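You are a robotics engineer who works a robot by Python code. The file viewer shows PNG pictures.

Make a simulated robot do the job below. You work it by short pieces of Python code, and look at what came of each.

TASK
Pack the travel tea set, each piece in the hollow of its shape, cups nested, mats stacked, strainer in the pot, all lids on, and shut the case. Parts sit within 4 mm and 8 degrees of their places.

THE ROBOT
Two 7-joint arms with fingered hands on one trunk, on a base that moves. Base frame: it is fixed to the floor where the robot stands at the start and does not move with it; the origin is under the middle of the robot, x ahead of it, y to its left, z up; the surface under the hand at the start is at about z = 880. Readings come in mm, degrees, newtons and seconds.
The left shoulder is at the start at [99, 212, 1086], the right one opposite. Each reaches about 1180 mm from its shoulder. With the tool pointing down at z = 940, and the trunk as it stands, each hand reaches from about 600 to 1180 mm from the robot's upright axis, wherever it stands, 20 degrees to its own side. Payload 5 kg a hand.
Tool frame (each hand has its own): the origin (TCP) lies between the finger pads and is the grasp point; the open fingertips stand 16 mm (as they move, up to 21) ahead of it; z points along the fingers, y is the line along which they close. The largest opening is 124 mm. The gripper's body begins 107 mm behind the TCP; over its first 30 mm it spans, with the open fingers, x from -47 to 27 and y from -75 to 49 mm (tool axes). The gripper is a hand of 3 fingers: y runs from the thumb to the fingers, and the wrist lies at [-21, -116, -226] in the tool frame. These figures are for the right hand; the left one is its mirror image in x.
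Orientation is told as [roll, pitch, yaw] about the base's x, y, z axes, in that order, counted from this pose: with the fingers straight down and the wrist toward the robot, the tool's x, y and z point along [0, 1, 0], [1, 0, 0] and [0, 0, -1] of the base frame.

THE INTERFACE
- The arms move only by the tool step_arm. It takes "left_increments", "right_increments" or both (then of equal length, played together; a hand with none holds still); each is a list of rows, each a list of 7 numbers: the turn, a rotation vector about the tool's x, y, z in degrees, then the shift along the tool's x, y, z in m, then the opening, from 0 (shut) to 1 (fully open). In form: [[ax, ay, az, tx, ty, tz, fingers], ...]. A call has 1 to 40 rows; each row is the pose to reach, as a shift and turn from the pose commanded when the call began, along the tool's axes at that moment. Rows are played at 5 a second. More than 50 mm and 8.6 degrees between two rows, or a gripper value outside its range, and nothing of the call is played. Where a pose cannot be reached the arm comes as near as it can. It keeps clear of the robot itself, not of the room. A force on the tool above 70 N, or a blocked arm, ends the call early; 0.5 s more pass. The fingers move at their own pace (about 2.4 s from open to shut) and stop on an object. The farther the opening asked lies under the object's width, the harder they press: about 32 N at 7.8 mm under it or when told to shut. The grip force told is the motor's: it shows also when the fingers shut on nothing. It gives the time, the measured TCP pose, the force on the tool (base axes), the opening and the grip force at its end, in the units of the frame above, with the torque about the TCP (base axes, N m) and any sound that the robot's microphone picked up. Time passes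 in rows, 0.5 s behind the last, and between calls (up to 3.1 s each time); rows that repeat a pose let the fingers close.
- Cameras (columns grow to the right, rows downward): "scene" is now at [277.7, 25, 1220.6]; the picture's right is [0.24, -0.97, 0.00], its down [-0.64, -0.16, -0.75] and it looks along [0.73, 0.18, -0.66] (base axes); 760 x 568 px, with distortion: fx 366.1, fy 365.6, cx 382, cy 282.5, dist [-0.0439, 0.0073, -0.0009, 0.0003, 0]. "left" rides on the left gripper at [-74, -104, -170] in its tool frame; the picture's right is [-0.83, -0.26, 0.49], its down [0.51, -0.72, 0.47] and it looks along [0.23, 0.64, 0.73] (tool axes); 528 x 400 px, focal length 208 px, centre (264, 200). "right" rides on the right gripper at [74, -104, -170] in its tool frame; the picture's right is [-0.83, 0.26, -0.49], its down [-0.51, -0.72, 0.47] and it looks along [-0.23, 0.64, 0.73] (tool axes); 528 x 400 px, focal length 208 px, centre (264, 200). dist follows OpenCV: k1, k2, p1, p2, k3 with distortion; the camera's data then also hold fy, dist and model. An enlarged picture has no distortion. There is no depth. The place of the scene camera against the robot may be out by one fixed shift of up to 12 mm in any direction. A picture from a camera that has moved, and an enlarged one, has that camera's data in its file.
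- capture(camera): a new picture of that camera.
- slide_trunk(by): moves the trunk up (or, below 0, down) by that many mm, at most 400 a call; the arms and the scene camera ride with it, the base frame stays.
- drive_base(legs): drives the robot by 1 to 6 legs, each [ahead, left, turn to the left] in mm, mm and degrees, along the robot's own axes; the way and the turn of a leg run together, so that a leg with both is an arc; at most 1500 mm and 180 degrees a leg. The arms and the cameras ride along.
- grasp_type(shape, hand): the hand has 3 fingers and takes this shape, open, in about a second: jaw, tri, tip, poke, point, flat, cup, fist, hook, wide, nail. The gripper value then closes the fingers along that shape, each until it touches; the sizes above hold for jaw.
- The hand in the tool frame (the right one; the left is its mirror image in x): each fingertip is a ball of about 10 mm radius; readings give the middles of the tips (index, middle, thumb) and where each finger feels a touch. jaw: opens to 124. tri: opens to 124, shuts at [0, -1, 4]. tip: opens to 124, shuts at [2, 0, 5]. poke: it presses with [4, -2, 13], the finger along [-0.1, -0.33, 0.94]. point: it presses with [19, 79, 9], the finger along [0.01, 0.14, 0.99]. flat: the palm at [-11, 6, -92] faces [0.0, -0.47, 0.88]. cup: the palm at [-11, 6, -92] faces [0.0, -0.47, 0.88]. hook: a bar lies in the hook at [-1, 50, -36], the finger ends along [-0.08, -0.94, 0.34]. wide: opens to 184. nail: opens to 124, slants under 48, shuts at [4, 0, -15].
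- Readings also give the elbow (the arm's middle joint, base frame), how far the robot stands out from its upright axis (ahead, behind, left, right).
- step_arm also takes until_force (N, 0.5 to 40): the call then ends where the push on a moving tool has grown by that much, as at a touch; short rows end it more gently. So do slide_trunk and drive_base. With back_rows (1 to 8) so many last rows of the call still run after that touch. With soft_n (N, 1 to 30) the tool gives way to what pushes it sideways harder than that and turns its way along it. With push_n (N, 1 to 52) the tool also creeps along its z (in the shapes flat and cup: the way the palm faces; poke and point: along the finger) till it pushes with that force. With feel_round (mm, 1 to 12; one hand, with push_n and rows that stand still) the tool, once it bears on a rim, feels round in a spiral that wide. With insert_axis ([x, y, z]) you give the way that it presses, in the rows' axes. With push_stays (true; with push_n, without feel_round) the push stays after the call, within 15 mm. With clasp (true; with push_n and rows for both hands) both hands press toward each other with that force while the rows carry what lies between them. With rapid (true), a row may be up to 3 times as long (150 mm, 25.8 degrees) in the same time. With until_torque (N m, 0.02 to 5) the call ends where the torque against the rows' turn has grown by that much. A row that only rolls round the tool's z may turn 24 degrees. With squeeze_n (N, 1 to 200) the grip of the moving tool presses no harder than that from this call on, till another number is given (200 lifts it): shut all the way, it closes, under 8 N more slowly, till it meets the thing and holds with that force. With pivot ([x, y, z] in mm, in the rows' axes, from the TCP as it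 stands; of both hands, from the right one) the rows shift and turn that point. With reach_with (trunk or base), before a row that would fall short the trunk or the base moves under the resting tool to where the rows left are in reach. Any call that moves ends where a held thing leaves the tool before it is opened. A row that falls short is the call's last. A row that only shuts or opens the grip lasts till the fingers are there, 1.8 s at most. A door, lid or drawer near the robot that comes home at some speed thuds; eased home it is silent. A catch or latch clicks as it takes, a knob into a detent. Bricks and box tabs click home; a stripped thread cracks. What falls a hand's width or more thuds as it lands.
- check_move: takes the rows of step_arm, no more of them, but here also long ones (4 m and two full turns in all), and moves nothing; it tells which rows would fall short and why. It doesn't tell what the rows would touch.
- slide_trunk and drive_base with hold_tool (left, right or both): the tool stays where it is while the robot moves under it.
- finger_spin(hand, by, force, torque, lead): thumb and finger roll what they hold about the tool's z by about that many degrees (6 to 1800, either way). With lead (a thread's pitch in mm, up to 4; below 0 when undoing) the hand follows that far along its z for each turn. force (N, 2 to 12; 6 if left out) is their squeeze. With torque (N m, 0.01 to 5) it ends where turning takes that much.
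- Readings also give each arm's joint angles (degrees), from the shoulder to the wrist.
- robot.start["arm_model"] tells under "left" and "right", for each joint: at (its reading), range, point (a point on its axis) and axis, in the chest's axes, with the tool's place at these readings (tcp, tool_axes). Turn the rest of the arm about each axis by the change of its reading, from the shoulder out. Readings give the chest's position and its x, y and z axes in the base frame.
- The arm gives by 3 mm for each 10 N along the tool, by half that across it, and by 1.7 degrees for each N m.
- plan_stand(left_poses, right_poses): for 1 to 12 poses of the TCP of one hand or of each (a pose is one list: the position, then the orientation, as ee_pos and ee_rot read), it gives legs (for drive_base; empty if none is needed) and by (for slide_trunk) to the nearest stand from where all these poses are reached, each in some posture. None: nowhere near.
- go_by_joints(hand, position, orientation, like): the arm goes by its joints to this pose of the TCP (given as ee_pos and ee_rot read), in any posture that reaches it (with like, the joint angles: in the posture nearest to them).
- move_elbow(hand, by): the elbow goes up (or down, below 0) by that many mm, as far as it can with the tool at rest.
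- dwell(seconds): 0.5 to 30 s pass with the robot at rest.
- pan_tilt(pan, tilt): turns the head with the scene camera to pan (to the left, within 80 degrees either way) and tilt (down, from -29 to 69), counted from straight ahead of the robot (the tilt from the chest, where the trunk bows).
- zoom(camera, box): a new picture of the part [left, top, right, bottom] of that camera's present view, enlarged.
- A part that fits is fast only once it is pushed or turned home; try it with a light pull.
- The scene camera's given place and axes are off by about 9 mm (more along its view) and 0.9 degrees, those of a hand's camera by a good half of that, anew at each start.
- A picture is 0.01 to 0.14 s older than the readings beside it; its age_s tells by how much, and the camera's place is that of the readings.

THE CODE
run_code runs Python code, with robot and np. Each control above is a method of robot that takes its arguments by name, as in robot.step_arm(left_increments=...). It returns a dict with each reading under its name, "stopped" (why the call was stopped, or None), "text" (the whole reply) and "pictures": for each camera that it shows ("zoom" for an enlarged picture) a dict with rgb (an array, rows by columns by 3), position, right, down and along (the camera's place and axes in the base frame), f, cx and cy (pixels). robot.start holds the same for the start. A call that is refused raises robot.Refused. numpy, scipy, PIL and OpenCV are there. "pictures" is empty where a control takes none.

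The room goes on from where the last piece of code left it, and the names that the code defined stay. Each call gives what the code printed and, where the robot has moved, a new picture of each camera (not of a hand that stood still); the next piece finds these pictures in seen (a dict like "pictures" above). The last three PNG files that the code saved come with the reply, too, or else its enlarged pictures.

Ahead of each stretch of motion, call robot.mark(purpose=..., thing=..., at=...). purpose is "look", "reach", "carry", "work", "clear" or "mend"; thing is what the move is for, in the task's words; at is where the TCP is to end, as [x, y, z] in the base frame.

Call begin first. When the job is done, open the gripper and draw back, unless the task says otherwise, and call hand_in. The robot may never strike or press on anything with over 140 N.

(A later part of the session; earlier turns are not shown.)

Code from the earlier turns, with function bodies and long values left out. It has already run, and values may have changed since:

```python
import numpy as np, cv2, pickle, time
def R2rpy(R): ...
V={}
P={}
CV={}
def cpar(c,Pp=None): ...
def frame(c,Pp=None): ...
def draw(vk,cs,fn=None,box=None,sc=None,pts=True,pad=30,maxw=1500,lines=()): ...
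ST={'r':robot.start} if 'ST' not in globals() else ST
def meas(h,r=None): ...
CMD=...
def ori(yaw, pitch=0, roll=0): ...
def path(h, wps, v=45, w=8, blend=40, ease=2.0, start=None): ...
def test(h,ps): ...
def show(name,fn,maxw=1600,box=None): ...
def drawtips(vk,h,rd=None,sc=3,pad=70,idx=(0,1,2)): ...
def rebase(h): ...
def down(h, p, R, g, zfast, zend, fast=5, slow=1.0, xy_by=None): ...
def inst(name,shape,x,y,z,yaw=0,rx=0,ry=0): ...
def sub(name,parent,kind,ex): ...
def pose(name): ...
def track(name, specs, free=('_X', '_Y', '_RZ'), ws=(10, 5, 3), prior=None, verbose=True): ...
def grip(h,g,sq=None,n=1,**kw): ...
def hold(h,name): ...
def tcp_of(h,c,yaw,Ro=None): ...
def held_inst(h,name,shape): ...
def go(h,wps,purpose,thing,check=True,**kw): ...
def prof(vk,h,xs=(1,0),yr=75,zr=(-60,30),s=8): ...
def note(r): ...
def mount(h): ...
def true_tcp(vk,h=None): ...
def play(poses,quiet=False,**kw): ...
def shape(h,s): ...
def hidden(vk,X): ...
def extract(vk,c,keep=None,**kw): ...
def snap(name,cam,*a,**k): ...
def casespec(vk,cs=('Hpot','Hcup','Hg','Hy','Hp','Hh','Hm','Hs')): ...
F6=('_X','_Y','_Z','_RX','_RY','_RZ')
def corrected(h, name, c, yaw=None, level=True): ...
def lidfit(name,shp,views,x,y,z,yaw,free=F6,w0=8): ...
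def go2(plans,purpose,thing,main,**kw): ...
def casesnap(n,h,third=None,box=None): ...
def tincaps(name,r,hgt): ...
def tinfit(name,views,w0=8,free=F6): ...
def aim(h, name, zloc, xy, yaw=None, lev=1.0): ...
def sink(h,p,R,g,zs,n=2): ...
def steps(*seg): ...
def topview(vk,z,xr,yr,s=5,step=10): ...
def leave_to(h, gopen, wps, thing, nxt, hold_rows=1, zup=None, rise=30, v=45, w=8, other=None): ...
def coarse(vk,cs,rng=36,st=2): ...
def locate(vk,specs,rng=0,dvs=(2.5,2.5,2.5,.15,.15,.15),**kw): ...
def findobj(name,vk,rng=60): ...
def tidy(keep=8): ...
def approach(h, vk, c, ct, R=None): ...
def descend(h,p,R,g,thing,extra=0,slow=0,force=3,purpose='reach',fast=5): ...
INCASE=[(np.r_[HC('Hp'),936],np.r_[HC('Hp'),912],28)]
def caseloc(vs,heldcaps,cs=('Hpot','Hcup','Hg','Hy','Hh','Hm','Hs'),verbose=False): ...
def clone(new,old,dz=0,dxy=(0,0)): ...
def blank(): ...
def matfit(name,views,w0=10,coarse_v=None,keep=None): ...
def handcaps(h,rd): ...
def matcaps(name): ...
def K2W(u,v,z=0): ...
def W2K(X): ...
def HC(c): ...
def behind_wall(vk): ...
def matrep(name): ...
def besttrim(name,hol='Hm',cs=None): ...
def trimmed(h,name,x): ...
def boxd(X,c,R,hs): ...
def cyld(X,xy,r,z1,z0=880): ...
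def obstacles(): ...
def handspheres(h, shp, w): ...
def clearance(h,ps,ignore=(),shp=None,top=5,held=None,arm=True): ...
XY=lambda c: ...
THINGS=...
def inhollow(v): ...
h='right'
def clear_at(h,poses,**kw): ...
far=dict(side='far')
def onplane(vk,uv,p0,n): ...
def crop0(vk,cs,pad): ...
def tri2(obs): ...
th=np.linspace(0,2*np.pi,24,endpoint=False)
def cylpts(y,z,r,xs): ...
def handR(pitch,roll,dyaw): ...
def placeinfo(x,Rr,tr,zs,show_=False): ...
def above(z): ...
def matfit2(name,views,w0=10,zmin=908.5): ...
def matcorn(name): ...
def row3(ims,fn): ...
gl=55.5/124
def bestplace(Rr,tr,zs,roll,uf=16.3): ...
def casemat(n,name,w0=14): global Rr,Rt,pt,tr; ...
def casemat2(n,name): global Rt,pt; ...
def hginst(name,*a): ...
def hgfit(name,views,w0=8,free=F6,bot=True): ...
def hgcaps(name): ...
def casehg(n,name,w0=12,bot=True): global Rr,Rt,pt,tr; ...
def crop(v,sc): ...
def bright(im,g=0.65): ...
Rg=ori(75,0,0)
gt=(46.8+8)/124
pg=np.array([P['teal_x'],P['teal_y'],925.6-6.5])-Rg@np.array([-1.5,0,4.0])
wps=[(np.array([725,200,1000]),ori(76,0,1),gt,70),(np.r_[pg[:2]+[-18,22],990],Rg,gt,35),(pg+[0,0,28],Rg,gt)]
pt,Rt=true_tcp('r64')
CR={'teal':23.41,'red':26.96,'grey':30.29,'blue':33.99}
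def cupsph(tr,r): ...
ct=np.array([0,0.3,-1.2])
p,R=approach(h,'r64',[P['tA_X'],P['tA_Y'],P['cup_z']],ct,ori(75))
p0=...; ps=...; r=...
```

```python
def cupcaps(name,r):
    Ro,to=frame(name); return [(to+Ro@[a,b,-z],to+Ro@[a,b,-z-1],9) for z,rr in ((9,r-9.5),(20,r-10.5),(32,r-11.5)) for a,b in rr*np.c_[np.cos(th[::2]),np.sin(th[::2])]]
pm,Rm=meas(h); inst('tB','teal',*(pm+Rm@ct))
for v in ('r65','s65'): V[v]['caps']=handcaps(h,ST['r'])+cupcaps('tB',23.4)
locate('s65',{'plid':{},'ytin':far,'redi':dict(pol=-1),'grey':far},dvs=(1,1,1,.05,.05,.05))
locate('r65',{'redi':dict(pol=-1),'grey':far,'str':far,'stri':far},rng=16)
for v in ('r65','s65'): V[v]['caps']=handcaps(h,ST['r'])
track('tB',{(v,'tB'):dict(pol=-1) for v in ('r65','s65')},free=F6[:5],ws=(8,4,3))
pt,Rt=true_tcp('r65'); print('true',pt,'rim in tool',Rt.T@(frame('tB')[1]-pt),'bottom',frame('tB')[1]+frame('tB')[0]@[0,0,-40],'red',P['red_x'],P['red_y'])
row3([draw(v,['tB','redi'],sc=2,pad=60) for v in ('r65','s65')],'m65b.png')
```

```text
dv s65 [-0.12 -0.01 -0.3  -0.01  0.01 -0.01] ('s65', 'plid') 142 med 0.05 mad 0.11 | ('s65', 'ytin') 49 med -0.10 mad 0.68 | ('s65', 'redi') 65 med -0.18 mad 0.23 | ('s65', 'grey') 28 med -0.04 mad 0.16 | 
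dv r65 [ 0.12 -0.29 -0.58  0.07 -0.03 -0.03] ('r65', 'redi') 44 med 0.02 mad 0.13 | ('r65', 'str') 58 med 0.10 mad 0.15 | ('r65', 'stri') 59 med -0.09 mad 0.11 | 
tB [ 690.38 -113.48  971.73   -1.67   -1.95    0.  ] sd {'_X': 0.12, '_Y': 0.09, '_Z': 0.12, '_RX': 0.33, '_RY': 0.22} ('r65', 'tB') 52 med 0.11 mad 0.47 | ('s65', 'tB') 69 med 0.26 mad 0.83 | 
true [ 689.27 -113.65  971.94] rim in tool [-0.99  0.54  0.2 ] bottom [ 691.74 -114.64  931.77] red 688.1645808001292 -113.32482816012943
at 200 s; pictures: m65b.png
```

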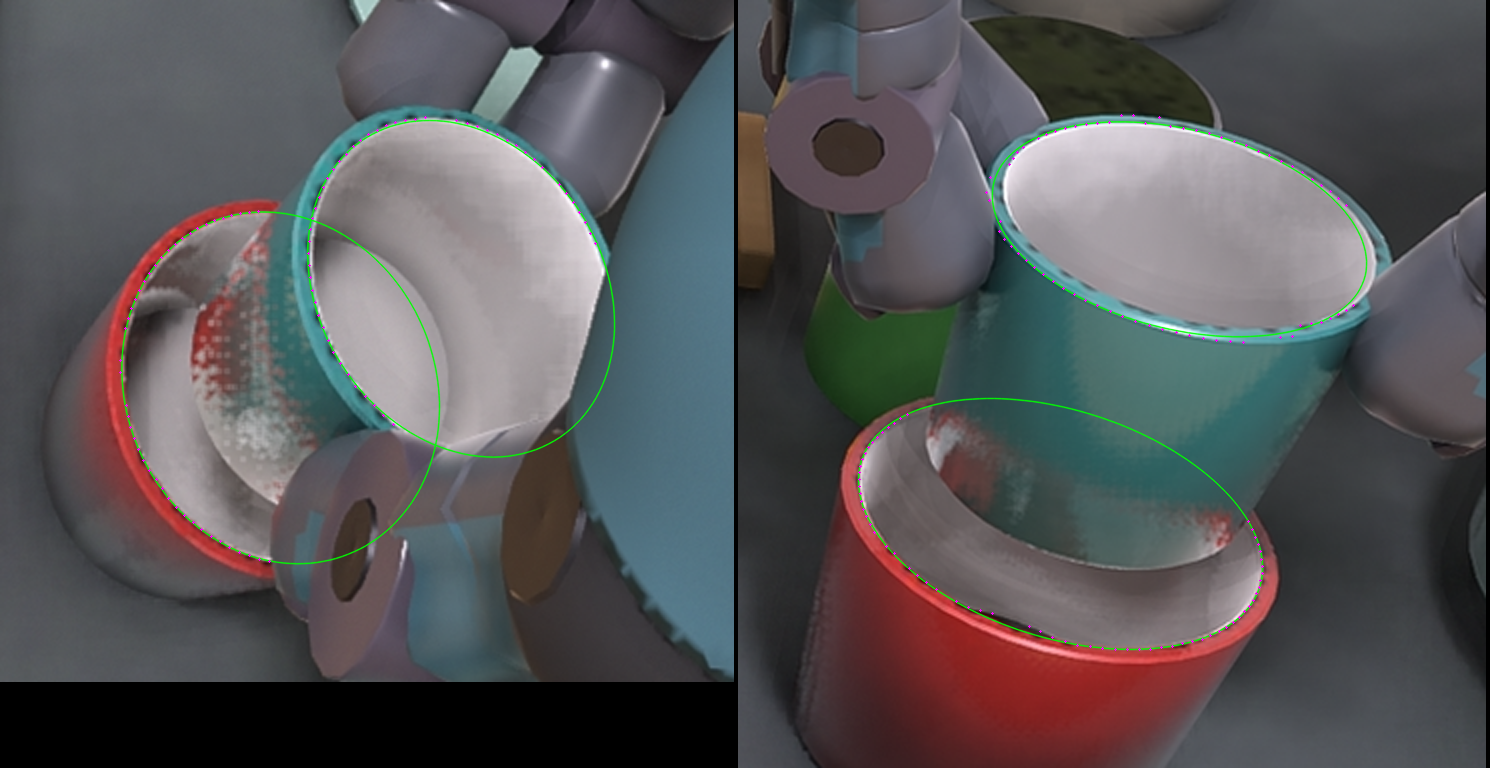

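```python
p0,Rc,g=CMD[h]
p=p0+[-1.6,0.1,-32.5]
r=descend(h,p,Rc,0,'teal cup',slow=2.4,force=2.5,purpose='carry',fast=6)
gr=(53.9+8)/124
p0,Rc,g=CMD[h]
r=play({h:[(p0,Rc,gr)]})
snap('r66','right',[60,60,400,400],4); snap('s66','scene',[430,170,680,340],5)
locate('s66',{'plid':{},'ytin':far,'grey':far},dvs=(1,1,1,.05,.05,.05),verbose=False)
inst('rA','red',P['red_x'],P['red_y'],P['cup_z']); inst('tC','teal',P['red_x'],P['red_y'],P['cup_z']+3.5)
row3([draw(v,['tC'],sc=2,pad=80) for v in ('r66','s66')],'m66.png')
```

```text
t=202.4 stop=stopped in row 10 (right hand): the force on the tool changed by as much as was asked; the commanded pose now lies on the row's line, as far along as the tool got | right pos [ 687.8 -112.2  940.1] rot [ 0.   0.1 70.1] F [-0.7  1.   1.4] T [ 0.05 -0.03 -0.02] w 38.4 gf 7.8
    right_fingertips: [[11.5, 27.0, 5.3], [-12.5, 27.4, 5.5], [0.9, -31.0, 2.8]]
    right_touch: [[8.9, 20.0, 4.2], [-10.1, 21.4, 8.4], [0.1, -22.8, 2.6]]
    right joints allow a turn about the tool's z of: [190.0, -160.0]
    stopped in row 10 (right hand): the force on the tool changed by as much as was asked; the commanded pose now lies on the row's line, as far along as the tool got
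    off cmd [1.34 1.31 0.  ] [-0.09  0.03  0.1 ]
t=203.9 stop=None | right pos [ 687.1 -114.5  941. ] rot [ 0.   0.2 70.1] F [ 0.3 -0.7  0. ] T [ 0.01 -0.01  0.03] w 61.7 gf 0.2
    left_mean force: [-0.03, 0.06, -0.17]
    right_mean force: [-0.22, -0.07, 1.17]
    right_fingertips: [[12.0, 40.5, 4.9], [-11.9, 41.6, 5.0], [-0.1, -41.6, 3.5]]
    right joints allow a turn about the tool's z of: [190.0, -160.0]
    off cmd [ 0.64 -0.99  0.9 ] [-0.19  0.07  0.1 ]
at 204 s; pictures: scene, right, m66.png
```

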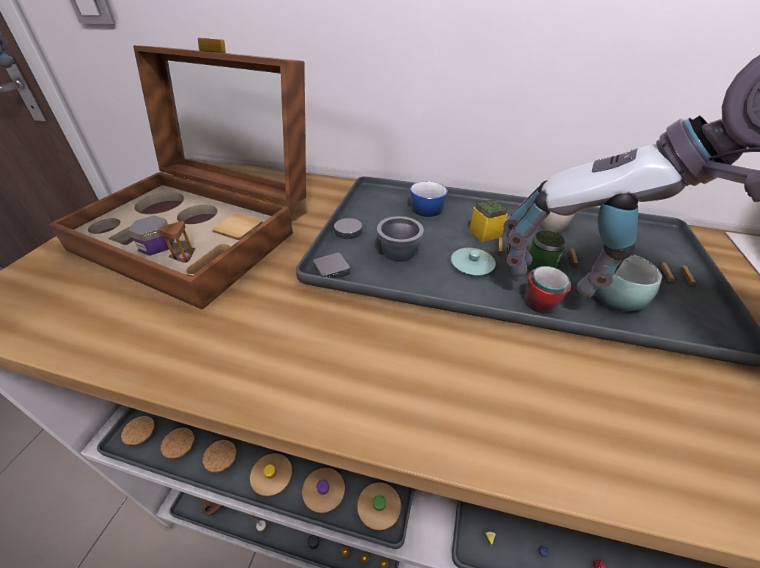

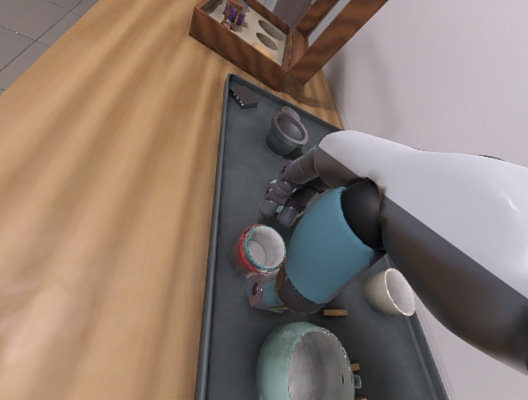

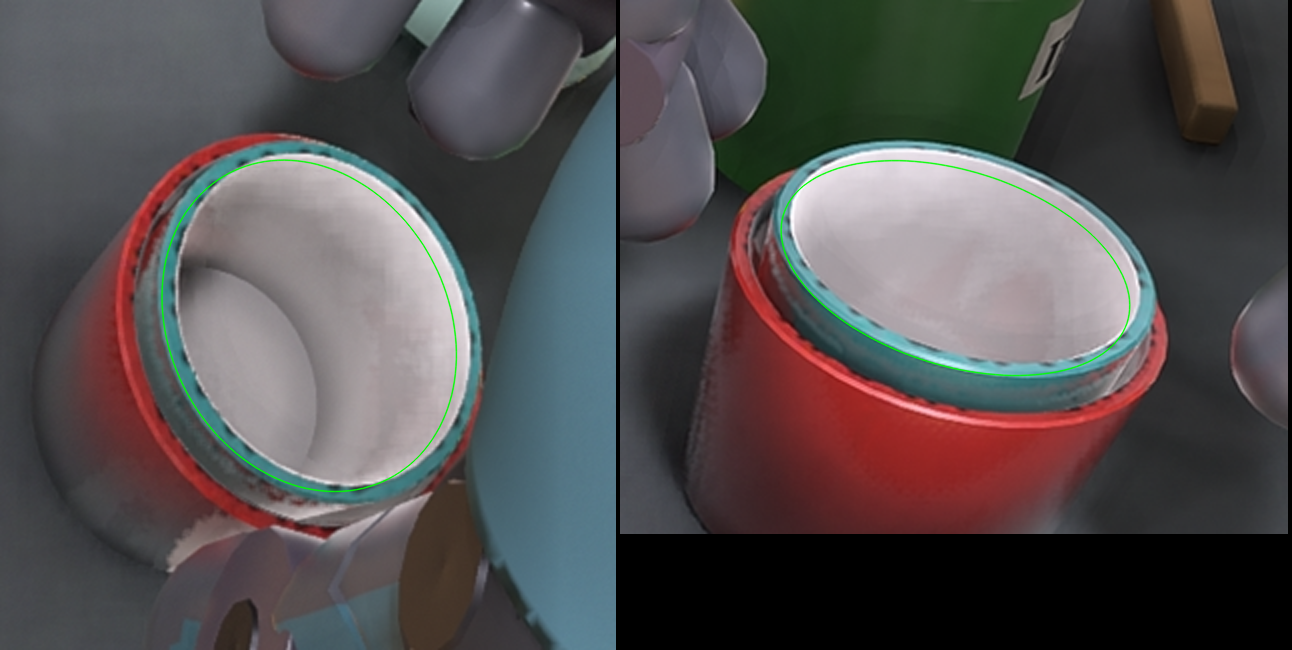

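```python
locate('r66',{'grey':far,'str':far,'stri':far},rng=16)
P['tC_Z']=931; 
track('tC',{('s66','tC'):dict(pol=-1,side='far'),('r66','tC'):dict(pol=-1)},free=F6[:3],ws=(8,4,3))
inst('rA','grey',P['red_x'],P['red_y'],P['cup_z']); CV['rA']=('circ',[0,0,0,'red_r'])
row3([draw(v,['tC','rA'],sc=2,pad=60) for v in ('r66','s66')],'m66.png')
pt,Rt=true_tcp('r66'); print('true',pt,CMD[h][0])
```

```text
dv r66 [-0.4  -0.45 -0.88  0.03 -0.04  0.02] ('r66', 'str') 55 med -0.04 mad 0.15 | ('r66', 'stri') 57 med -0.04 mad 0.06 | 
tC [ 687.18 -113.66  933.66    0.      0.      0.  ] sd {'_X': 0.11, '_Y': 0.07, '_Z': 0.11} ('s66', 'tC') 42 med 0.08 mad 0.51 | ('r66', 'tC') 75 med -0.24 mad 0.25 | 
true [ 687.48 -113.18  941.3 ] [ 686.46 -113.51  940.1 ]
at 204 s; pictures: m66.png
```

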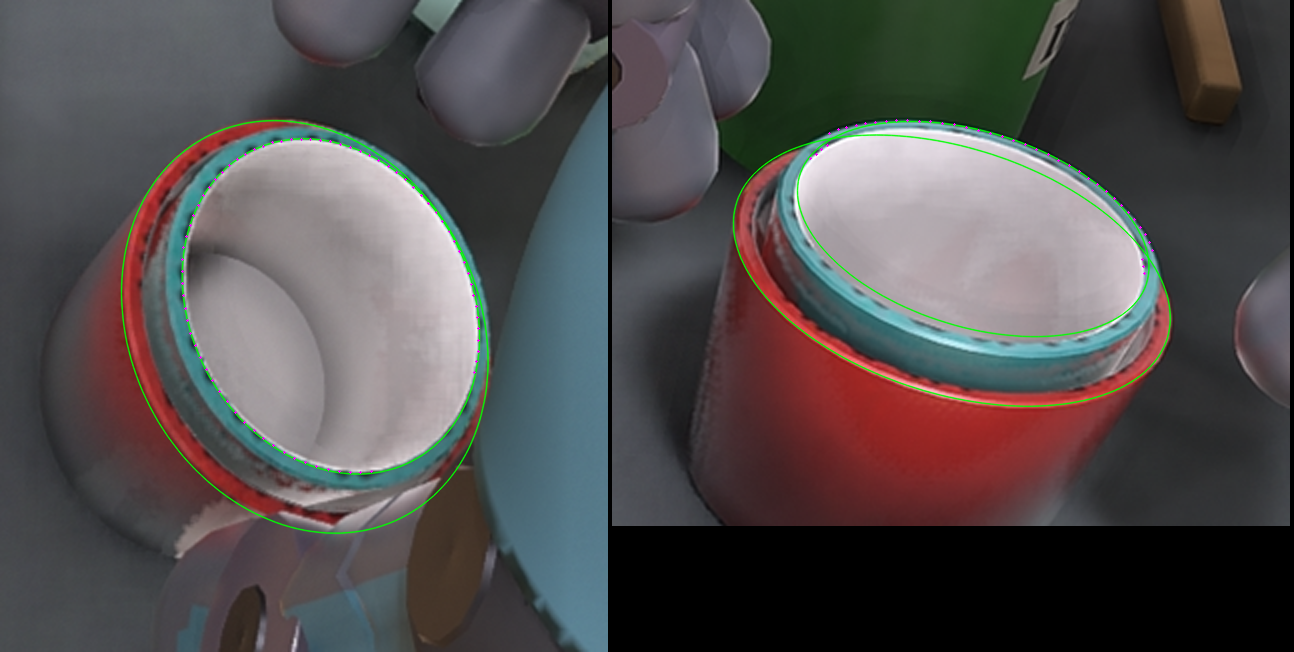

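```python
def cupstep(view,name,xy,nxt,yaw2,n,zc=1000,tall=6):
    global r,ps
    g=CMD[h][2]
    p,R=approach(h,view,[xy[0],xy[1],P['cup_z']],ct)
    robot.mark(purpose='reach',thing=name+' cup',at=[float(a) for a in p])
    r=descend(h,p,R,g,name+' cup',force=3,fast=5)
    if r['stopped']: return
    grip(h,0,8); r=ST['r']
    if not(r['right_grasp_force']>6 and r['right_gripper_width']>2*CR[name]-12): return
    THINGS.pop(name); dp=CMD[h][0]-(np.r_[xy,P['cup_z']]-CMD[h][1]@ct); print('cmd offset',dp)
    p0,Rc,g=CMD[h]; Rp=ori(yaw2); ph=np.array([P[nxt+'_x'],P[nxt+'_y'],P['cup_z']+45])-Rp@ct+dp*0.7
    u=(ph-p0)[:2]; u/=np.linalg.norm(u)
    ps=path(h,[(np.r_[p0[:2]+3*u,zc],Rc,0,40),(np.r_[ph[:2]-4*u,zc],Rp,0,26),(ph,Rp,0)],v=42,ease=3)
    d=clearance(h,ps,ignore=('table','rimF','rimB'),held=cupsph(ct,CR[name]))
    if test(h,ps) and d>2:
        robot.mark(purpose='carry',thing=name+' cup',at=[float(a) for a in ph-[0,0,31]])
        r=play({h:ps})
cupstep('r66','red',(P['red_x'],P['red_y']),'grey',70,67)
snap('r67','right',[20,20,400,400],4); snap('s67','scene',[400,130,660,300],5)
pm,Rm=meas(h); inst('rB','red',*(pm+Rm@ct)); inst('tD','teal',*(pm+Rm@(ct-[0,0,6])))
for v in ('r67','s67'): V[v]['caps']=handcaps(h,ST['r'])+cupcaps('rB',27)
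locate('s67',{'plid':{},'ytin':far,'gtin':far,'bluei':dict(pol=-1)},dvs=(1,1,1,.05,.05,.05),verbose=False)
locate('r67',{'plid':{},'gtin':far,'str':far,'stri':far,'bluei':dict(pol=-1)},rng=16)
pt,Rt=true_tcp('r67'); print('true',pt,'cmd',CMD[h][0],'grey',P['grey_x'],P['grey_y'])
inst('rB','red',*(pt+Rt@ct)); CV['rB']=('circ',[0,0,0,'red_r']); sub('rBb','rB','circ',[0,0,-40,'red_r-4'])
row3([draw(v,['rB','rBb','grey'],sc=2,pad=60) for v in ('r67','s67')],'m67.png')
```

```text
t=205.4 stop=None | right pos [ 688.5 -114.2  924.3] rot [ 0.1  0.2 70.1] F [-0.7  0.2  0.5] T [ 0.    0.02 -0.05] w 62.1 gf 0.0
    right_fingertips: [[12.0, 40.5, 4.9], [-11.9, 41.6, 5.0], [-0.1, -41.6, 3.5]]
    right joints allow a turn about the tool's z of: [170.0, -170.0]
    off cmd [ 1.46 -0.26  0.65] [-0.15  0.16  0.1 ]
t=206.9 stop=None | right pos [ 688.6 -114.1  924.4] rot [ 0.   0.1 70.1] F [-0.2  0.6 -0.6] T [ 0.01 -0.02 -0.02] w 45.9 gf 7.9
    left_mean force: [0.15, -0.29, 0.15]
    right_mean force: [0.15, -0.07, 0.08]
    right_fingertips: [[13.2, 32.7, 4.5], [-11.2, 32.5, 4.5], [0.7, -34.6, 2.7]]
    right_touch: [[11.3, 23.9, 4.2], [-10.4, 24.9, 3.5], [-0.7, -26.3, 2.5]]
    right joints allow a turn about the tool's z of: [170.0, -170.0]
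    off cmd [ 1.56 -0.16  0.75] [-0.09  0.03  0.1 ]
cmd offset [-1.02 -0.33 -1.2 ]
clear: grey 4 r11 (19, 0, 31) | gtin 23 r5 (-13, 14, 31) | pot 27 r1 (-8, -44, -21) | wall 36 r11 (-22, 30, -100) | plid 55 r1 (-16, 47, -7)
11 rows: every row is in reach
t=209.6 stop=None | right pos [ 906.7 -149.5  970.1] rot [ 0.3  0.2 70.1] F [ 0.   0.2 -1. ] T [0.01 0.02 0.01] w 45.2 gf 7.6
    right_fingertips: [[12.3, 31.9, 5.0], [-11.2, 32.5, 4.5], [0.0, -35.1, 4.3]]
    right_touch: [[9.9, 23.9, 4.4], [-9.8, 25.0, 3.9], [-1.0, -27.0, 3.7]]
    right joints allow a turn about the tool's z of: [200.0, -60.0]
    off cmd [2.37 0.55 1.09] [-0.09  0.35  0.1 ]
dv r67 [ 0.31 -0.03 -0.08  0.01 -0.06  0.07] ('r67', 'plid') 142 med -0.07 mad 0.15 | ('r67', 'gtin') 45 med -0.06 mad 0.12 | ('r67', 'str') 56 med -0.08 mad 0.12 | ('r67', 'stri') 58 med -0.04 mad 0.07 | ('r67', 'bluei') 122 med 0.01 mad 0.16 | 
true [ 905.99 -150.1   970.3 ] cmd [ 904.33 -150.05  969.01] grey 905.1495242449292 -149.53738619529608
at 210 s; pictures: scene, right, m67.png
```

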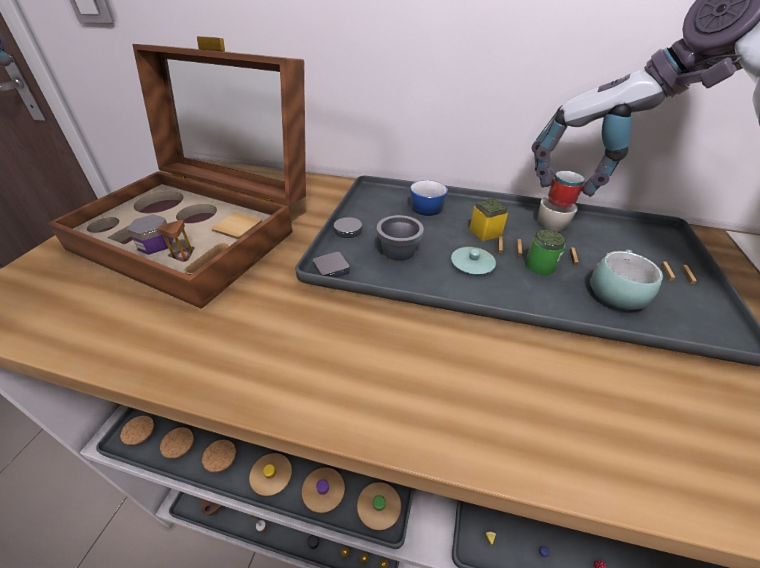

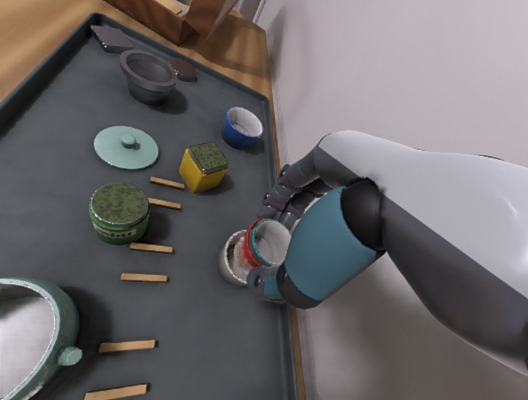

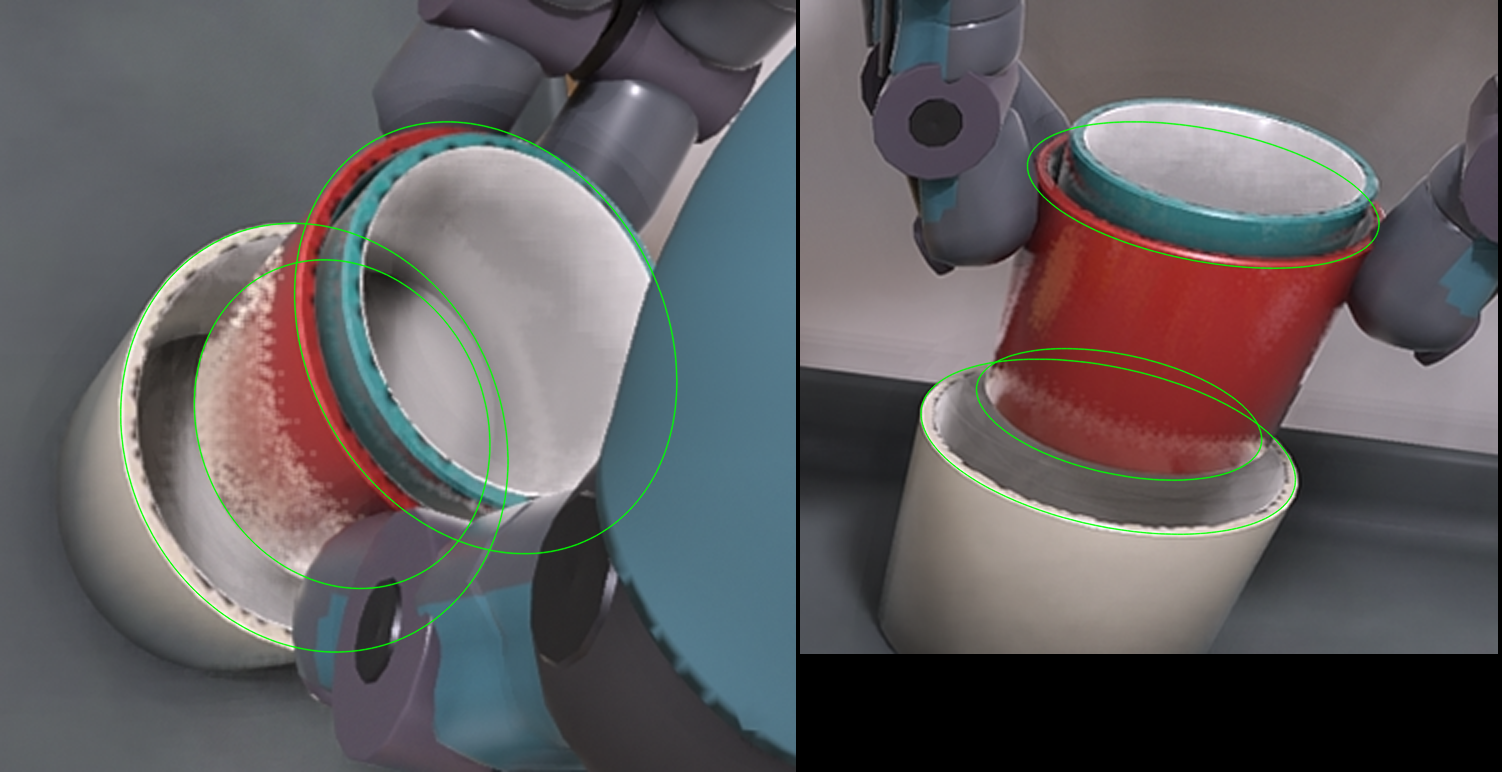

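```python
p0,Rc,g=CMD[h]
p=p0+[-1.5,1.0,-29.8]
r=descend(h,p,Rc,0,'red cup',slow=1.6,force=2.5,purpose='carry',fast=6)
p0,Rc,g=CMD[h]
r=play({h:[(p0,Rc,(60.6+8)/124)]},quiet=True)
snap('r68','right',[20,20,400,400],4); snap('s68','scene',[400,130,660,300],5)
locate('s68',{'plid':{},'ytin':far,'gtin':far,'bluei':dict(pol=-1)},dvs=(1,1,1,.05,.05,.05),verbose=False)
locate('r68',{'plid':{},'gtin':far,'str':far,'stri':far,'bluei':dict(pol=-1)},rng=16,verbose=False)
inst('tE','teal',P['grey_x'],P['grey_y'],P['cup_z']+12)
row3([draw(v,['tE','grey'],sc=2,pad=60,pts=False) for v in ('r68','s68')],'m68.png')
```

```text
t=211.8 stop=stopped in row 8 (right hand): the force on the tool changed by as much as was asked; the commanded pose now lies on the row's line, as far along as the tool got | right pos [ 904.1 -149.3  941. ] rot [ 0.1  0.1 70.1] F [-0.2  0.8  0.6] T [ 0.04 -0.02  0.02] w 45.5 gf 8.2
    right_fingertips: [[12.3, 31.9, 5.0], [-11.2, 32.5, 4.5], [0.0, -35.1, 4.3]]
    right_touch: [[9.8, 23.9, 3.7], [-10.0, 26.0, 7.1], [-1.9, -26.6, 2.6]]
    right joints allow a turn about the tool's z of: [210.0, -70.0]
    stopped in row 8 (right hand): the force on the tool changed by as much as was asked; the commanded pose now lies on the row's line, as far along as the tool got
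    off cmd [ 1.27 -0.25  0.  ] [-0.06  0.13  0.1 ]
at 213 s; pictures: scene, right, m68.png
```

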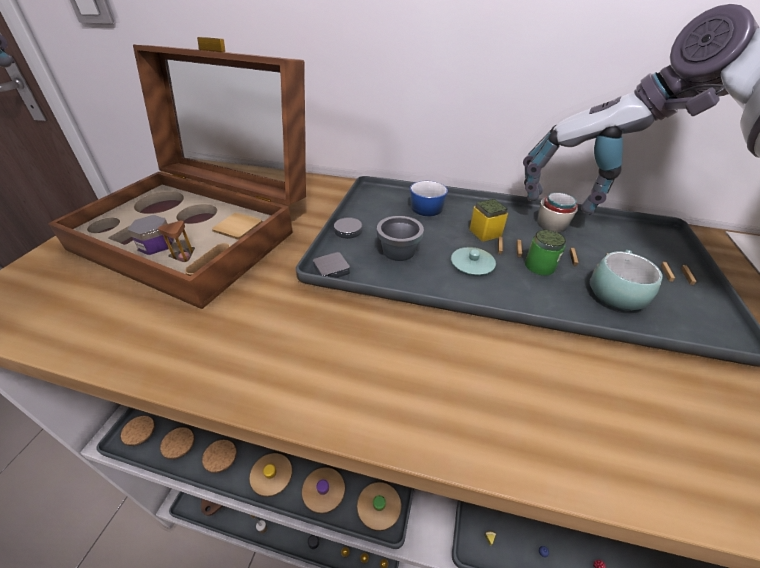

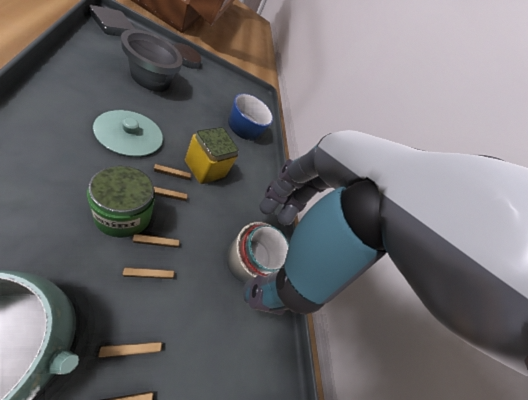

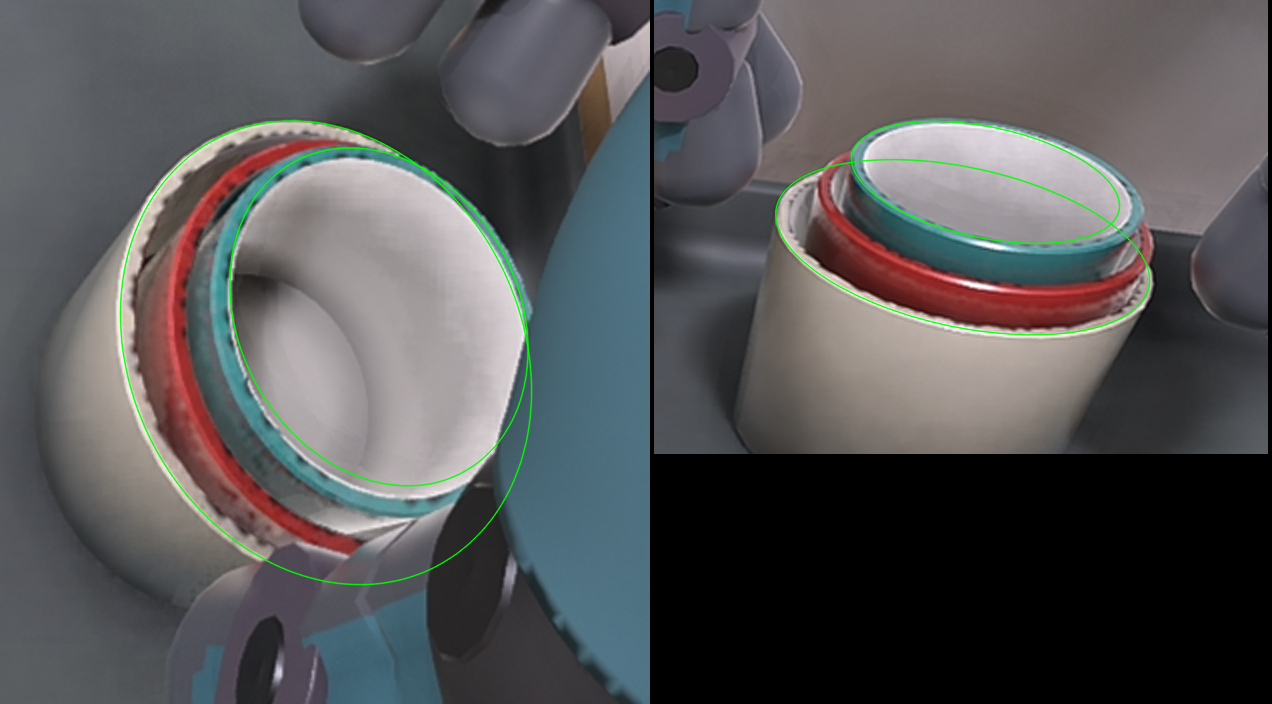

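```python
track('tE',{('s68','tE'):dict(pol=-1),('r68','tE'):dict(pol=-1)},free=F6[:2],ws=(8,4,3))
P['tE_Y']=P['grey_y']-2.2; track('tE',{('s68','tE'):dict(pol=-1),('r68','tE'):dict(pol=-1)},free=F6[:3],ws=(3,2,2))
cupstep('r68','grey',(P['grey_x'],P['grey_y']),'blue',70,69,zc=998)
snap('r69','right',[20,20,400,400],4); snap('s69','scene',[320,110,580,290],5)
locate('s69',{'plid':{},'ytin':far,'gtin':far,'str':far},dvs=(1,1,1,.05,.05,.05),verbose=False)
pm,Rm=meas(h); inst('gB','grey',*(pm+Rm@ct)); V['r69']['caps']=handcaps(h,ST['r'])+cupcaps('gB',30.3)
locate('r69',{'str':{},'stri':{},'rl1':far,'bluei':dict(pol=-1)},rng=16)
pt,Rt=true_tcp('r69'); print('true',pt,'cmd',CMD[h][0],'blue',P['blue_x'],P['blue_y'])
inst('gB','grey',*(pt+Rt@ct)); sub('gBb','gB','circ',[0,0,-40,'grey_r-4']); V['r69']['caps']=handcaps(h,ST['r'])
track('gB',{(v,'gBb'):dict(side='near') for v in ('r69','s69')},free=F6[:2],ws=(6,3))
row3([draw(v,['gB','gBb','bluei'],sc=2,pad=60) for v in ('r69','s69')],'m69.png')
```

```text
tE [ 904.85 -151.16  938.05    0.      0.      0.  ] sd {'_X': 0.08, '_Y': 0.07} ('s68', 'tE') 80 med 0.40 mad 0.71 | ('r68', 'tE') 70 med 0.36 mad 0.38 | 
tE [ 904.61 -151.25  938.42    0.      0.      0.  ] sd {'_X': 0.1, '_Y': 0.06, '_Z': 0.09} ('s68', 'tE') 81 med 0.03 mad 0.21 | ('r68', 'tE') 69 med 0.09 mad 0.19 | 
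t=214.4 stop=None | right pos [ 904.9 -150.2  924.1] rot [ 0.2  0.2 70.1] F [-0.1  0.7  0.7] T [0.04 0.   0.  ] w 66.8 gf 0.0
    right_fingertips: [[11.9, 43.4, 4.9], [-12.0, 43.3, 4.6], [-0.6, -45.0, 4.5]]
    right joints allow a turn about the tool's z of: [210.0, -70.0]
    off cmd [ 0.65 -0.16  0.17] [-0.12  0.26  0.1 ]
t=215.9 stop=None | right pos [ 904.  -150.3  924.4] rot [ 0.2  0.1 70.1] F [0.9 0.1 0. ] T [0.01 0.   0.01] w 52.1 gf 8.0
    left_mean force: [0.06, -0.06, 0.07]
    right_mean force: [0.02, 0.43, 0.07]
    right_fingertips: [[12.1, 34.7, 5.8], [-12.2, 34.9, 4.9], [-0.1, -36.8, 3.0]]
    right_touch: [[9.7, 27.5, 4.4], [-10.1, 29.3, 4.2], [-1.1, -29.0, 2.1]]
    right joints allow a turn about the tool's z of: [210.0, -70.0]
    off cmd [-0.25 -0.26  0.47] [-0.03  0.22  0.1 ]
cmd offset [-0.8  -0.22 -0.92]
clear: blue 4 r11 (22, 0, 31) | ytin 23 r6 (22, 0, 31) | wall 36 r1 (-22, 30, -100) | gtin 81 r4 (22, 0, 31) | str 86 r11 (22, 0, 31)
11 rows: every row is in reach
t=218.6 stop=None | right pos [900.4  74.3 968.9] rot [ 0.1  0.2 70.1] F [-0.4 -0.2 -1.9] T [0.   0.01 0.02] w 52.6 gf 7.8
    right_fingertips: [[13.6, 34.9, 4.1], [-12.2, 34.9, 4.9], [0.9, -38.2, 2.8]]
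    right_touch: [[11.3, 27.5, 4.0], [-10.5, 29.2, 4.7], [0.2, -29.1, 1.5]]
    right joints allow a turn about the tool's z of: [170.0, -60.0]
    off cmd [ 0.89 -3.12 -0.31] [-0.15  0.16  0.1 ]
dv r69 [ 0.54  0.13  0.51  0.17 -0.04  0.04] ('r69', 'str') 148 med -0.10 mad 0.16 | ('r69', 'stri') 105 med 0.17 mad 0.17 | ('r69', 'rl1') 45 med -0.06 mad 0.16 | ('r69', 'bluei') 56 med -0.03 mad 0.12 | 
true [900.15  75.39 968.94] cmd [899.51  77.42 969.21] blue 900.1707593437199 77.8556066917388
gB [900.16  76.49 970.13   0.     0.     0.  ] sd {'_X': 0.07, '_Y': 0.1} ('r69', 'gBb') 30 med 0.25 mad 0.40 | ('s69', 'gBb') 14 med -1.11 mad 1.11 |
at 219 s; pictures: scene, right, m69.png
```

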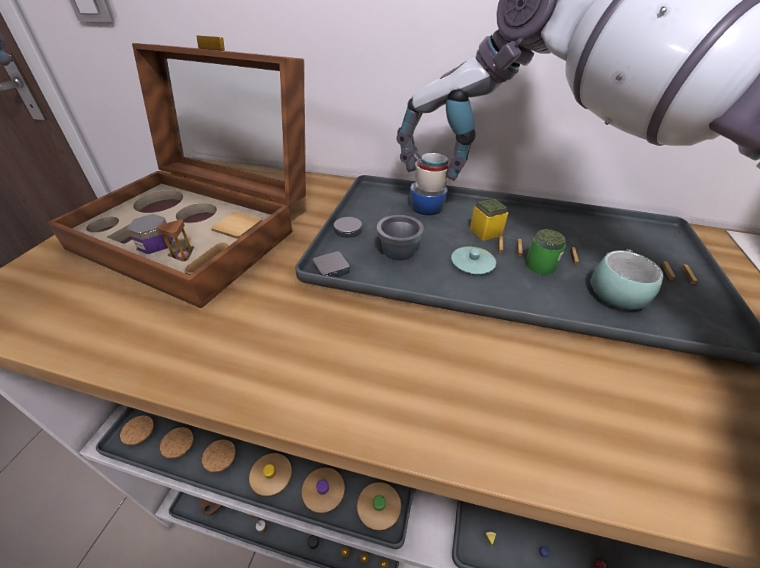

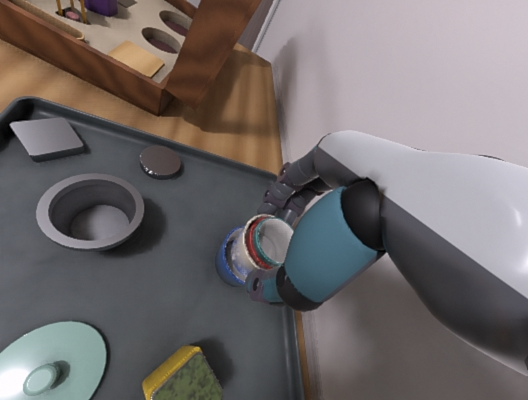

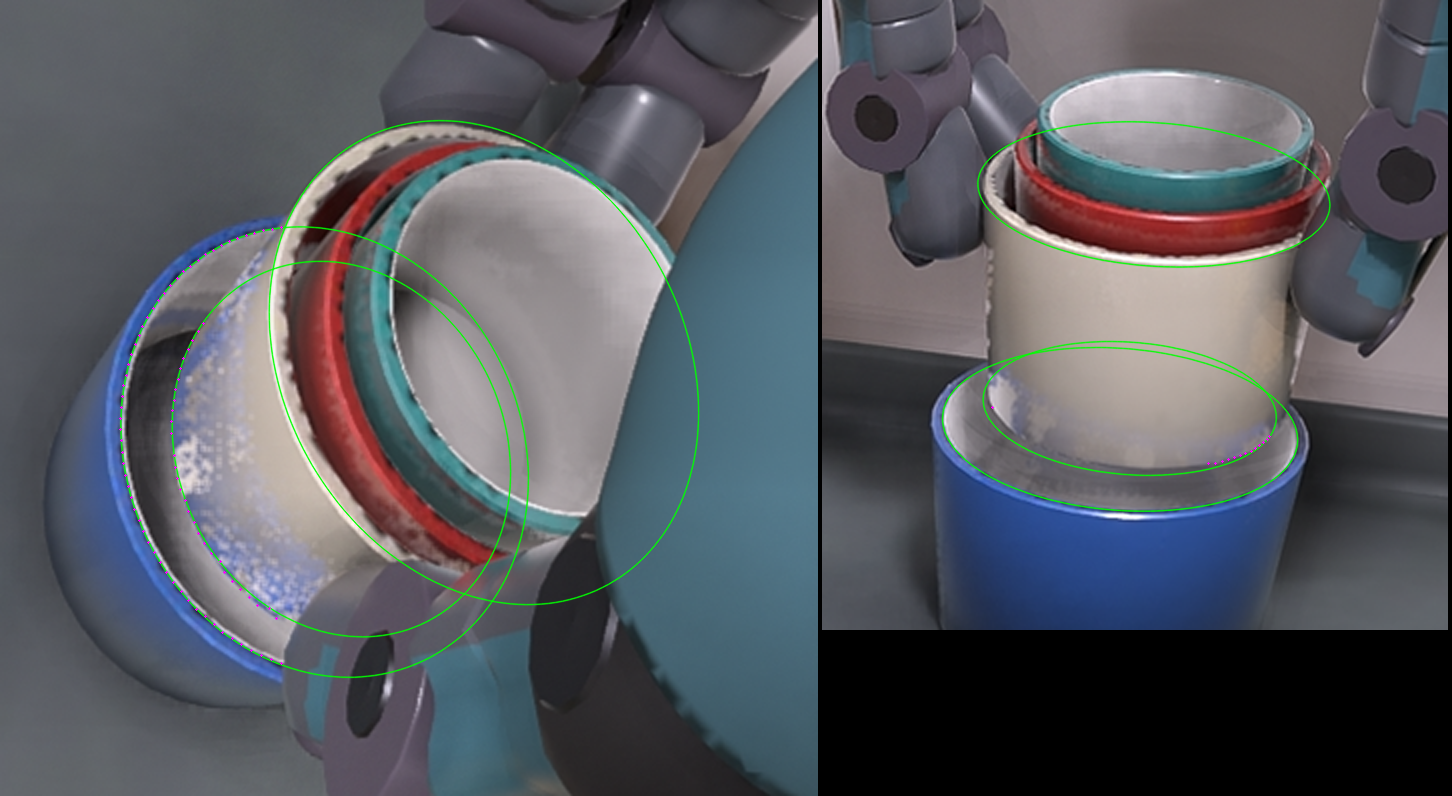

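```python
p0,Rc,g=CMD[h]
p=p0+[0.0,2.8,-28.0]
r=descend(h,p,Rc,0,'grey cup',slow=1.6,force=2.5,purpose='carry',fast=6)
p0,Rc,g=CMD[h]
r=play({h:[(p0,Rc,(68+8)/124)]},quiet=True)
snap('r70','right',[20,20,400,400],4); snap('s70','scene',[320,110,580,290],5)
locate('s70',{'plid':{},'ytin':far,'gtin':far,'str':far},dvs=(1,1,1,.05,.05,.05),verbose=False)
locate('r70',{'str':{},'stri':{},'rl1':far},rng=16,verbose=False)
inst('tF','teal',P['blue_x'],P['blue_y']-1,P['cup_z']+18.4)
track('tF',{('s70','tF'):dict(pol=-1),('r70','tF'):dict(pol=-1)},free=F6[:3],ws=(4,2.5,2))
inst('bA','grey',P['blue_x'],P['blue_y'],P['cup_z']); CV['bA']=('circ',[0,0,0,'blue_r'])
row3([draw(v,['tF','bA'],sc=2,pad=60,pts=False) for v in ('r70','s70')],'m70.png')
```

```text
t=220.6 stop=None | right pos [901.2  79.2 941. ] rot [ 0.2  0.2 70.1] F [-0.1  0.8 -2.2] T [-0.02  0.03  0.01] w 52.6 gf 8.5
    right_fingertips: [[13.6, 34.9, 4.1], [-12.2, 34.9, 4.9], [-0.1, -38.2, 3.0]]
    right_touch: [[10.9, 27.9, 3.9], [-9.9, 29.4, 4.1], [-0.7, -28.9, 2.7]]
    right joints allow a turn about the tool's z of: [170.0, -60.0]
    off cmd [ 1.69 -1.02 -0.21] [-0.12  0.26  0.1 ]
tF [900.06  78.28 944.29   0.     0.     0.  ] sd {'_X': 0.11, '_Y': 0.07, '_Z': 0.11} ('s70', 'tF') 85 med 0.03 mad 0.23 | ('r70', 'tF') 70 med 0.13 mad 0.18 |
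at 222 s; pictures: scene, right, m70.png
```

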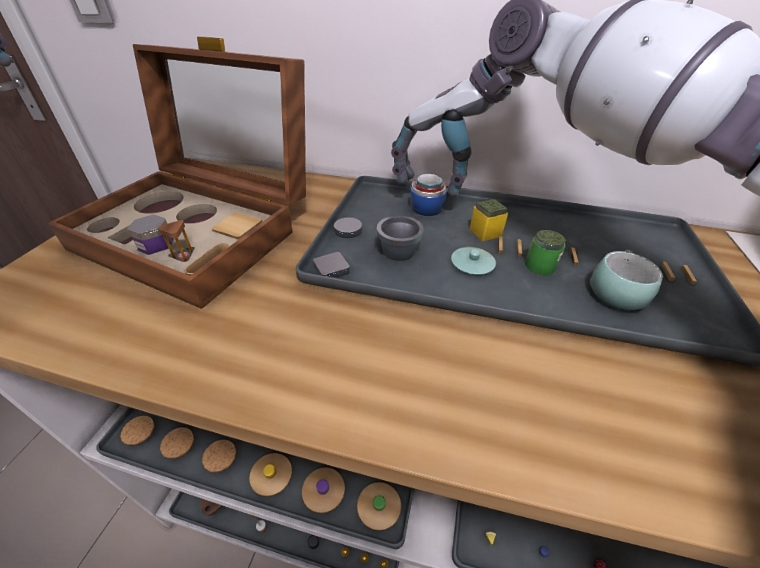

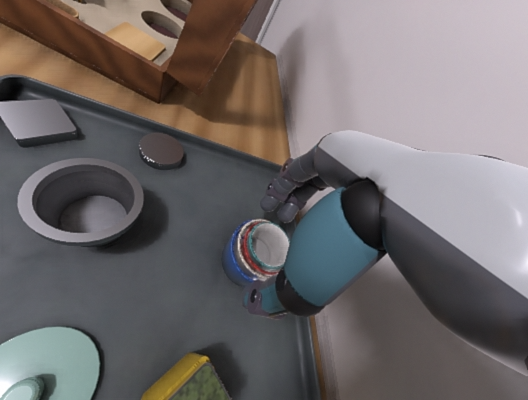

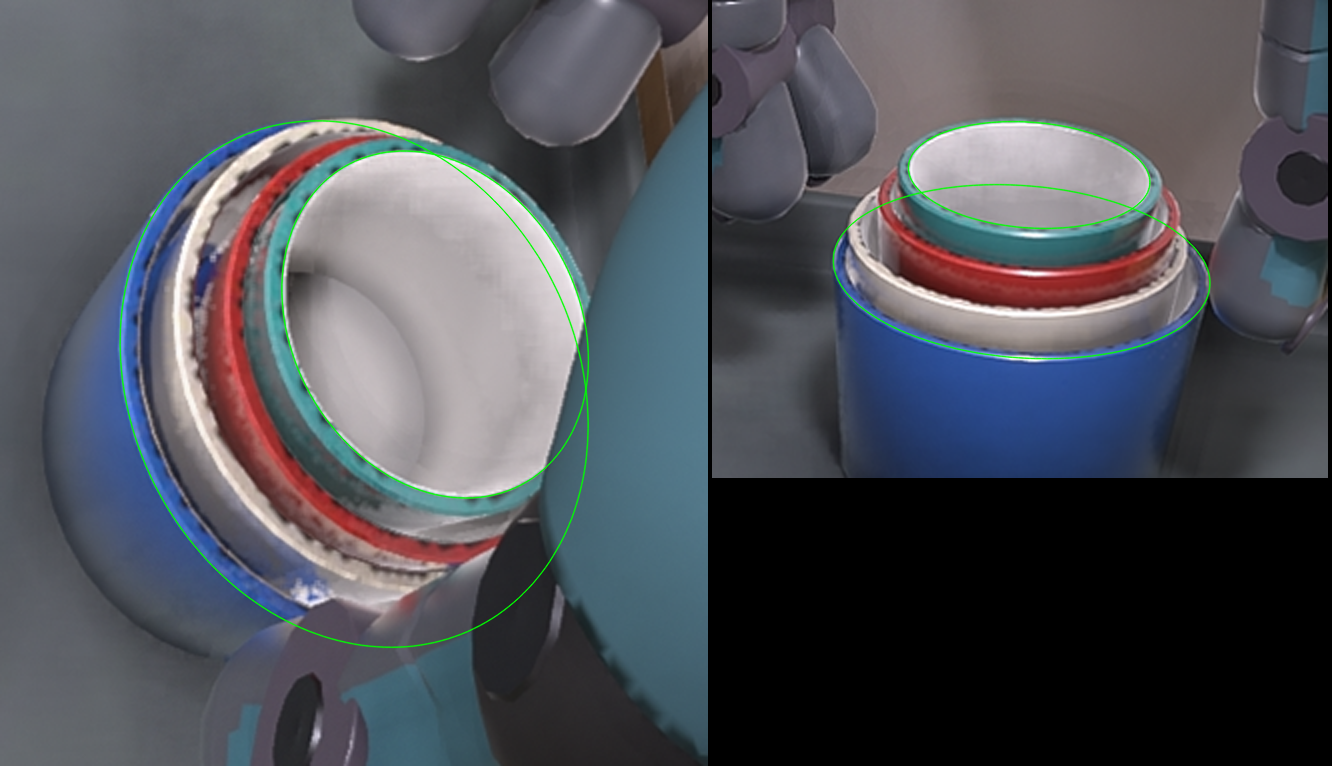

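```python
g=CMD[h][2]
p,R=approach(h,'r70',[P['blue_x'],P['blue_y'],P['cup_z']],ct)
r=descend(h,p,R,g,'cups',force=3,fast=5)
grip(h,0,12); r=ST['r']
if r['right_grasp_force']>9 and r['right_gripper_width']>54:
    THINGS.pop('blue'); p0,Rc,g=CMD[h]; Rp=ori(66); ph=np.r_[HC('Hcup'),907.6+45]-Rp@ct
    ps=path(h,[(np.r_[p0[:2]+[-3,2],1000],Rc,0,40),(np.array([700,185,1008]),ori(68),0,80),(np.r_[ph[:2]+[-6,-8],1000],Rp,0,36),(ph,Rp,0)],v=42,ease=4)
    d=clearance(h,ps,ignore=('table','rimF','rimB'),held=cupsph(ct,34),top=7)
    clear_at(h,[(ph,Rp,60/124),(ph-[0,0,24],Rp,60/124),(ph-[0,0,24],Rp,72/124),(ph-[0,0,24],Rp,72/124)])
    if test(h,ps) and d>2:
        robot.mark(purpose='carry',thing='cups',at=[float(a) for a in ph-[0,0,24]])
        r=play({h:ps})
        casesnap(71,'right',[330,100,500,250]); vs=['r71','s71','l71']
        pm,Rm=meas(h); inst('bB','grey',*(pm+Rm@ct)); CV['bB']=('circ',[0,0,0,'blue_r']); sub('bBb','bB','circ',[0,0,-40,'blue_r-4']); sub('bBt','bB','circ',[0,0,18.3,'teal_r-2'])
        Ro,to=frame('bB'); caseloc(vs,[(to+[0,0,5],to-[0,0,20],36)],cs=('Hpot','Hcup','Hg','Hy'))
        for v in vs: V[v]['caps']=handcaps(h,ST['r'])+INCASE
        pt,Rt=true_tcp('r71'); print('true K',W2K(pt))
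        row3([draw(v,['bB','bBb','bBt','Hcup'],sc=1.5,pad=50) for v in vs],'m71.png')
```

```text
t=223.6 stop=None | right pos [898.6  75.9 924.9] rot [ 0.1  0.2 70.1] F [ 0.1 -0.1  0.7] T [-0.01 -0.01  0.  ] w 75.0 gf 0.1
    right_fingertips: [[13.0, 48.2, 5.4], [-12.4, 47.1, 5.0], [0.0, -49.0, 4.2]]
    right joints allow a turn about the tool's z of: [180.0, -60.0]
    off cmd [ 0.17 -2.14  0.68] [-0.15  0.16  0.1 ]
t=225.1 stop=None | right pos [898.8  76.  924.7] rot [ 0.1  0.1 70.1] F [ 0.8  1.  -0.4] T [ 0.05 -0.01  0.02] w 58.7 gf 12.0
    left_mean force: [0.08, 0.12, 0.02]
    right_mean force: [-0.04, 0.29, -0.07]
    right_fingertips: [[12.2, 38.1, 5.1], [-11.6, 38.6, 4.9], [0.3, -41.3, 3.3]]
    right_touch: [[9.8, 31.1, 4.1], [-11.4, 32.5, 3.5], [-1.8, -33.3, 3.1]]
    right joints allow a turn about the tool's z of: [180.0, -60.0]
    off cmd [ 0.37 -2.04  0.48] [-0.06  0.13  0.1 ]
clear: foam 5 r18 (26, 0, 31) | wallB 18 r18 (-26, 0, 31) | caselid 25 r10 (-16, 64, -38) | str 34 r6 (18, -18, 31) | wallR 35 r13 (0, -26, 31) | ptin 35 r16 (26, 0, 31) | ytin 37 r1 (8, -49, -21)
clear: foam 3 r2 (9, 43, 14) | wallB 13 r4 (-16, 57, -7) | caselid 22 r4 (-16, 57, -7) | table 29 r2 (9, 43, 14) | ptin 47 r2 (8, -49, -21)
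18 rows: every row is in reach
t=229.2 stop=None | right pos [740.5 453.5 950.2] rot [ 0.3  0.3 65.9] F [-1.   0.3 -2.2] T [0.   0.   0.01] w 57.8 gf 11.7
    right_fingertips: [[13.1, 37.5, 4.1], [-13.3, 39.0, 4.8], [-0.1, -40.6, 4.4]]
    right_touch: [[11.9, 31.3, 3.9], [-12.2, 31.7, 3.7], [-0.6, -33.1, 2.5]]
    right joints allow a turn about the tool's z of: [70.0, -40.0]
    off cmd [ 1.17  0.4  -1.2 ] [-0.15  0.4  -0.1 ]
r71 [-0.35 -0.66  0.48  0.07 -0.02  0.02] 543 mad 0.16
s71 [-0.14  0.2   0.36  0.02 -0.01  0.02] 799 mad 0.15
l71 [-0.94 -1.13 -0.3   0.03 -0.01 -0.03] 573 mad 0.11
true K [ 46.45   0.85 950.84]
at 229 s; pictures: scene, right, m71.png
```

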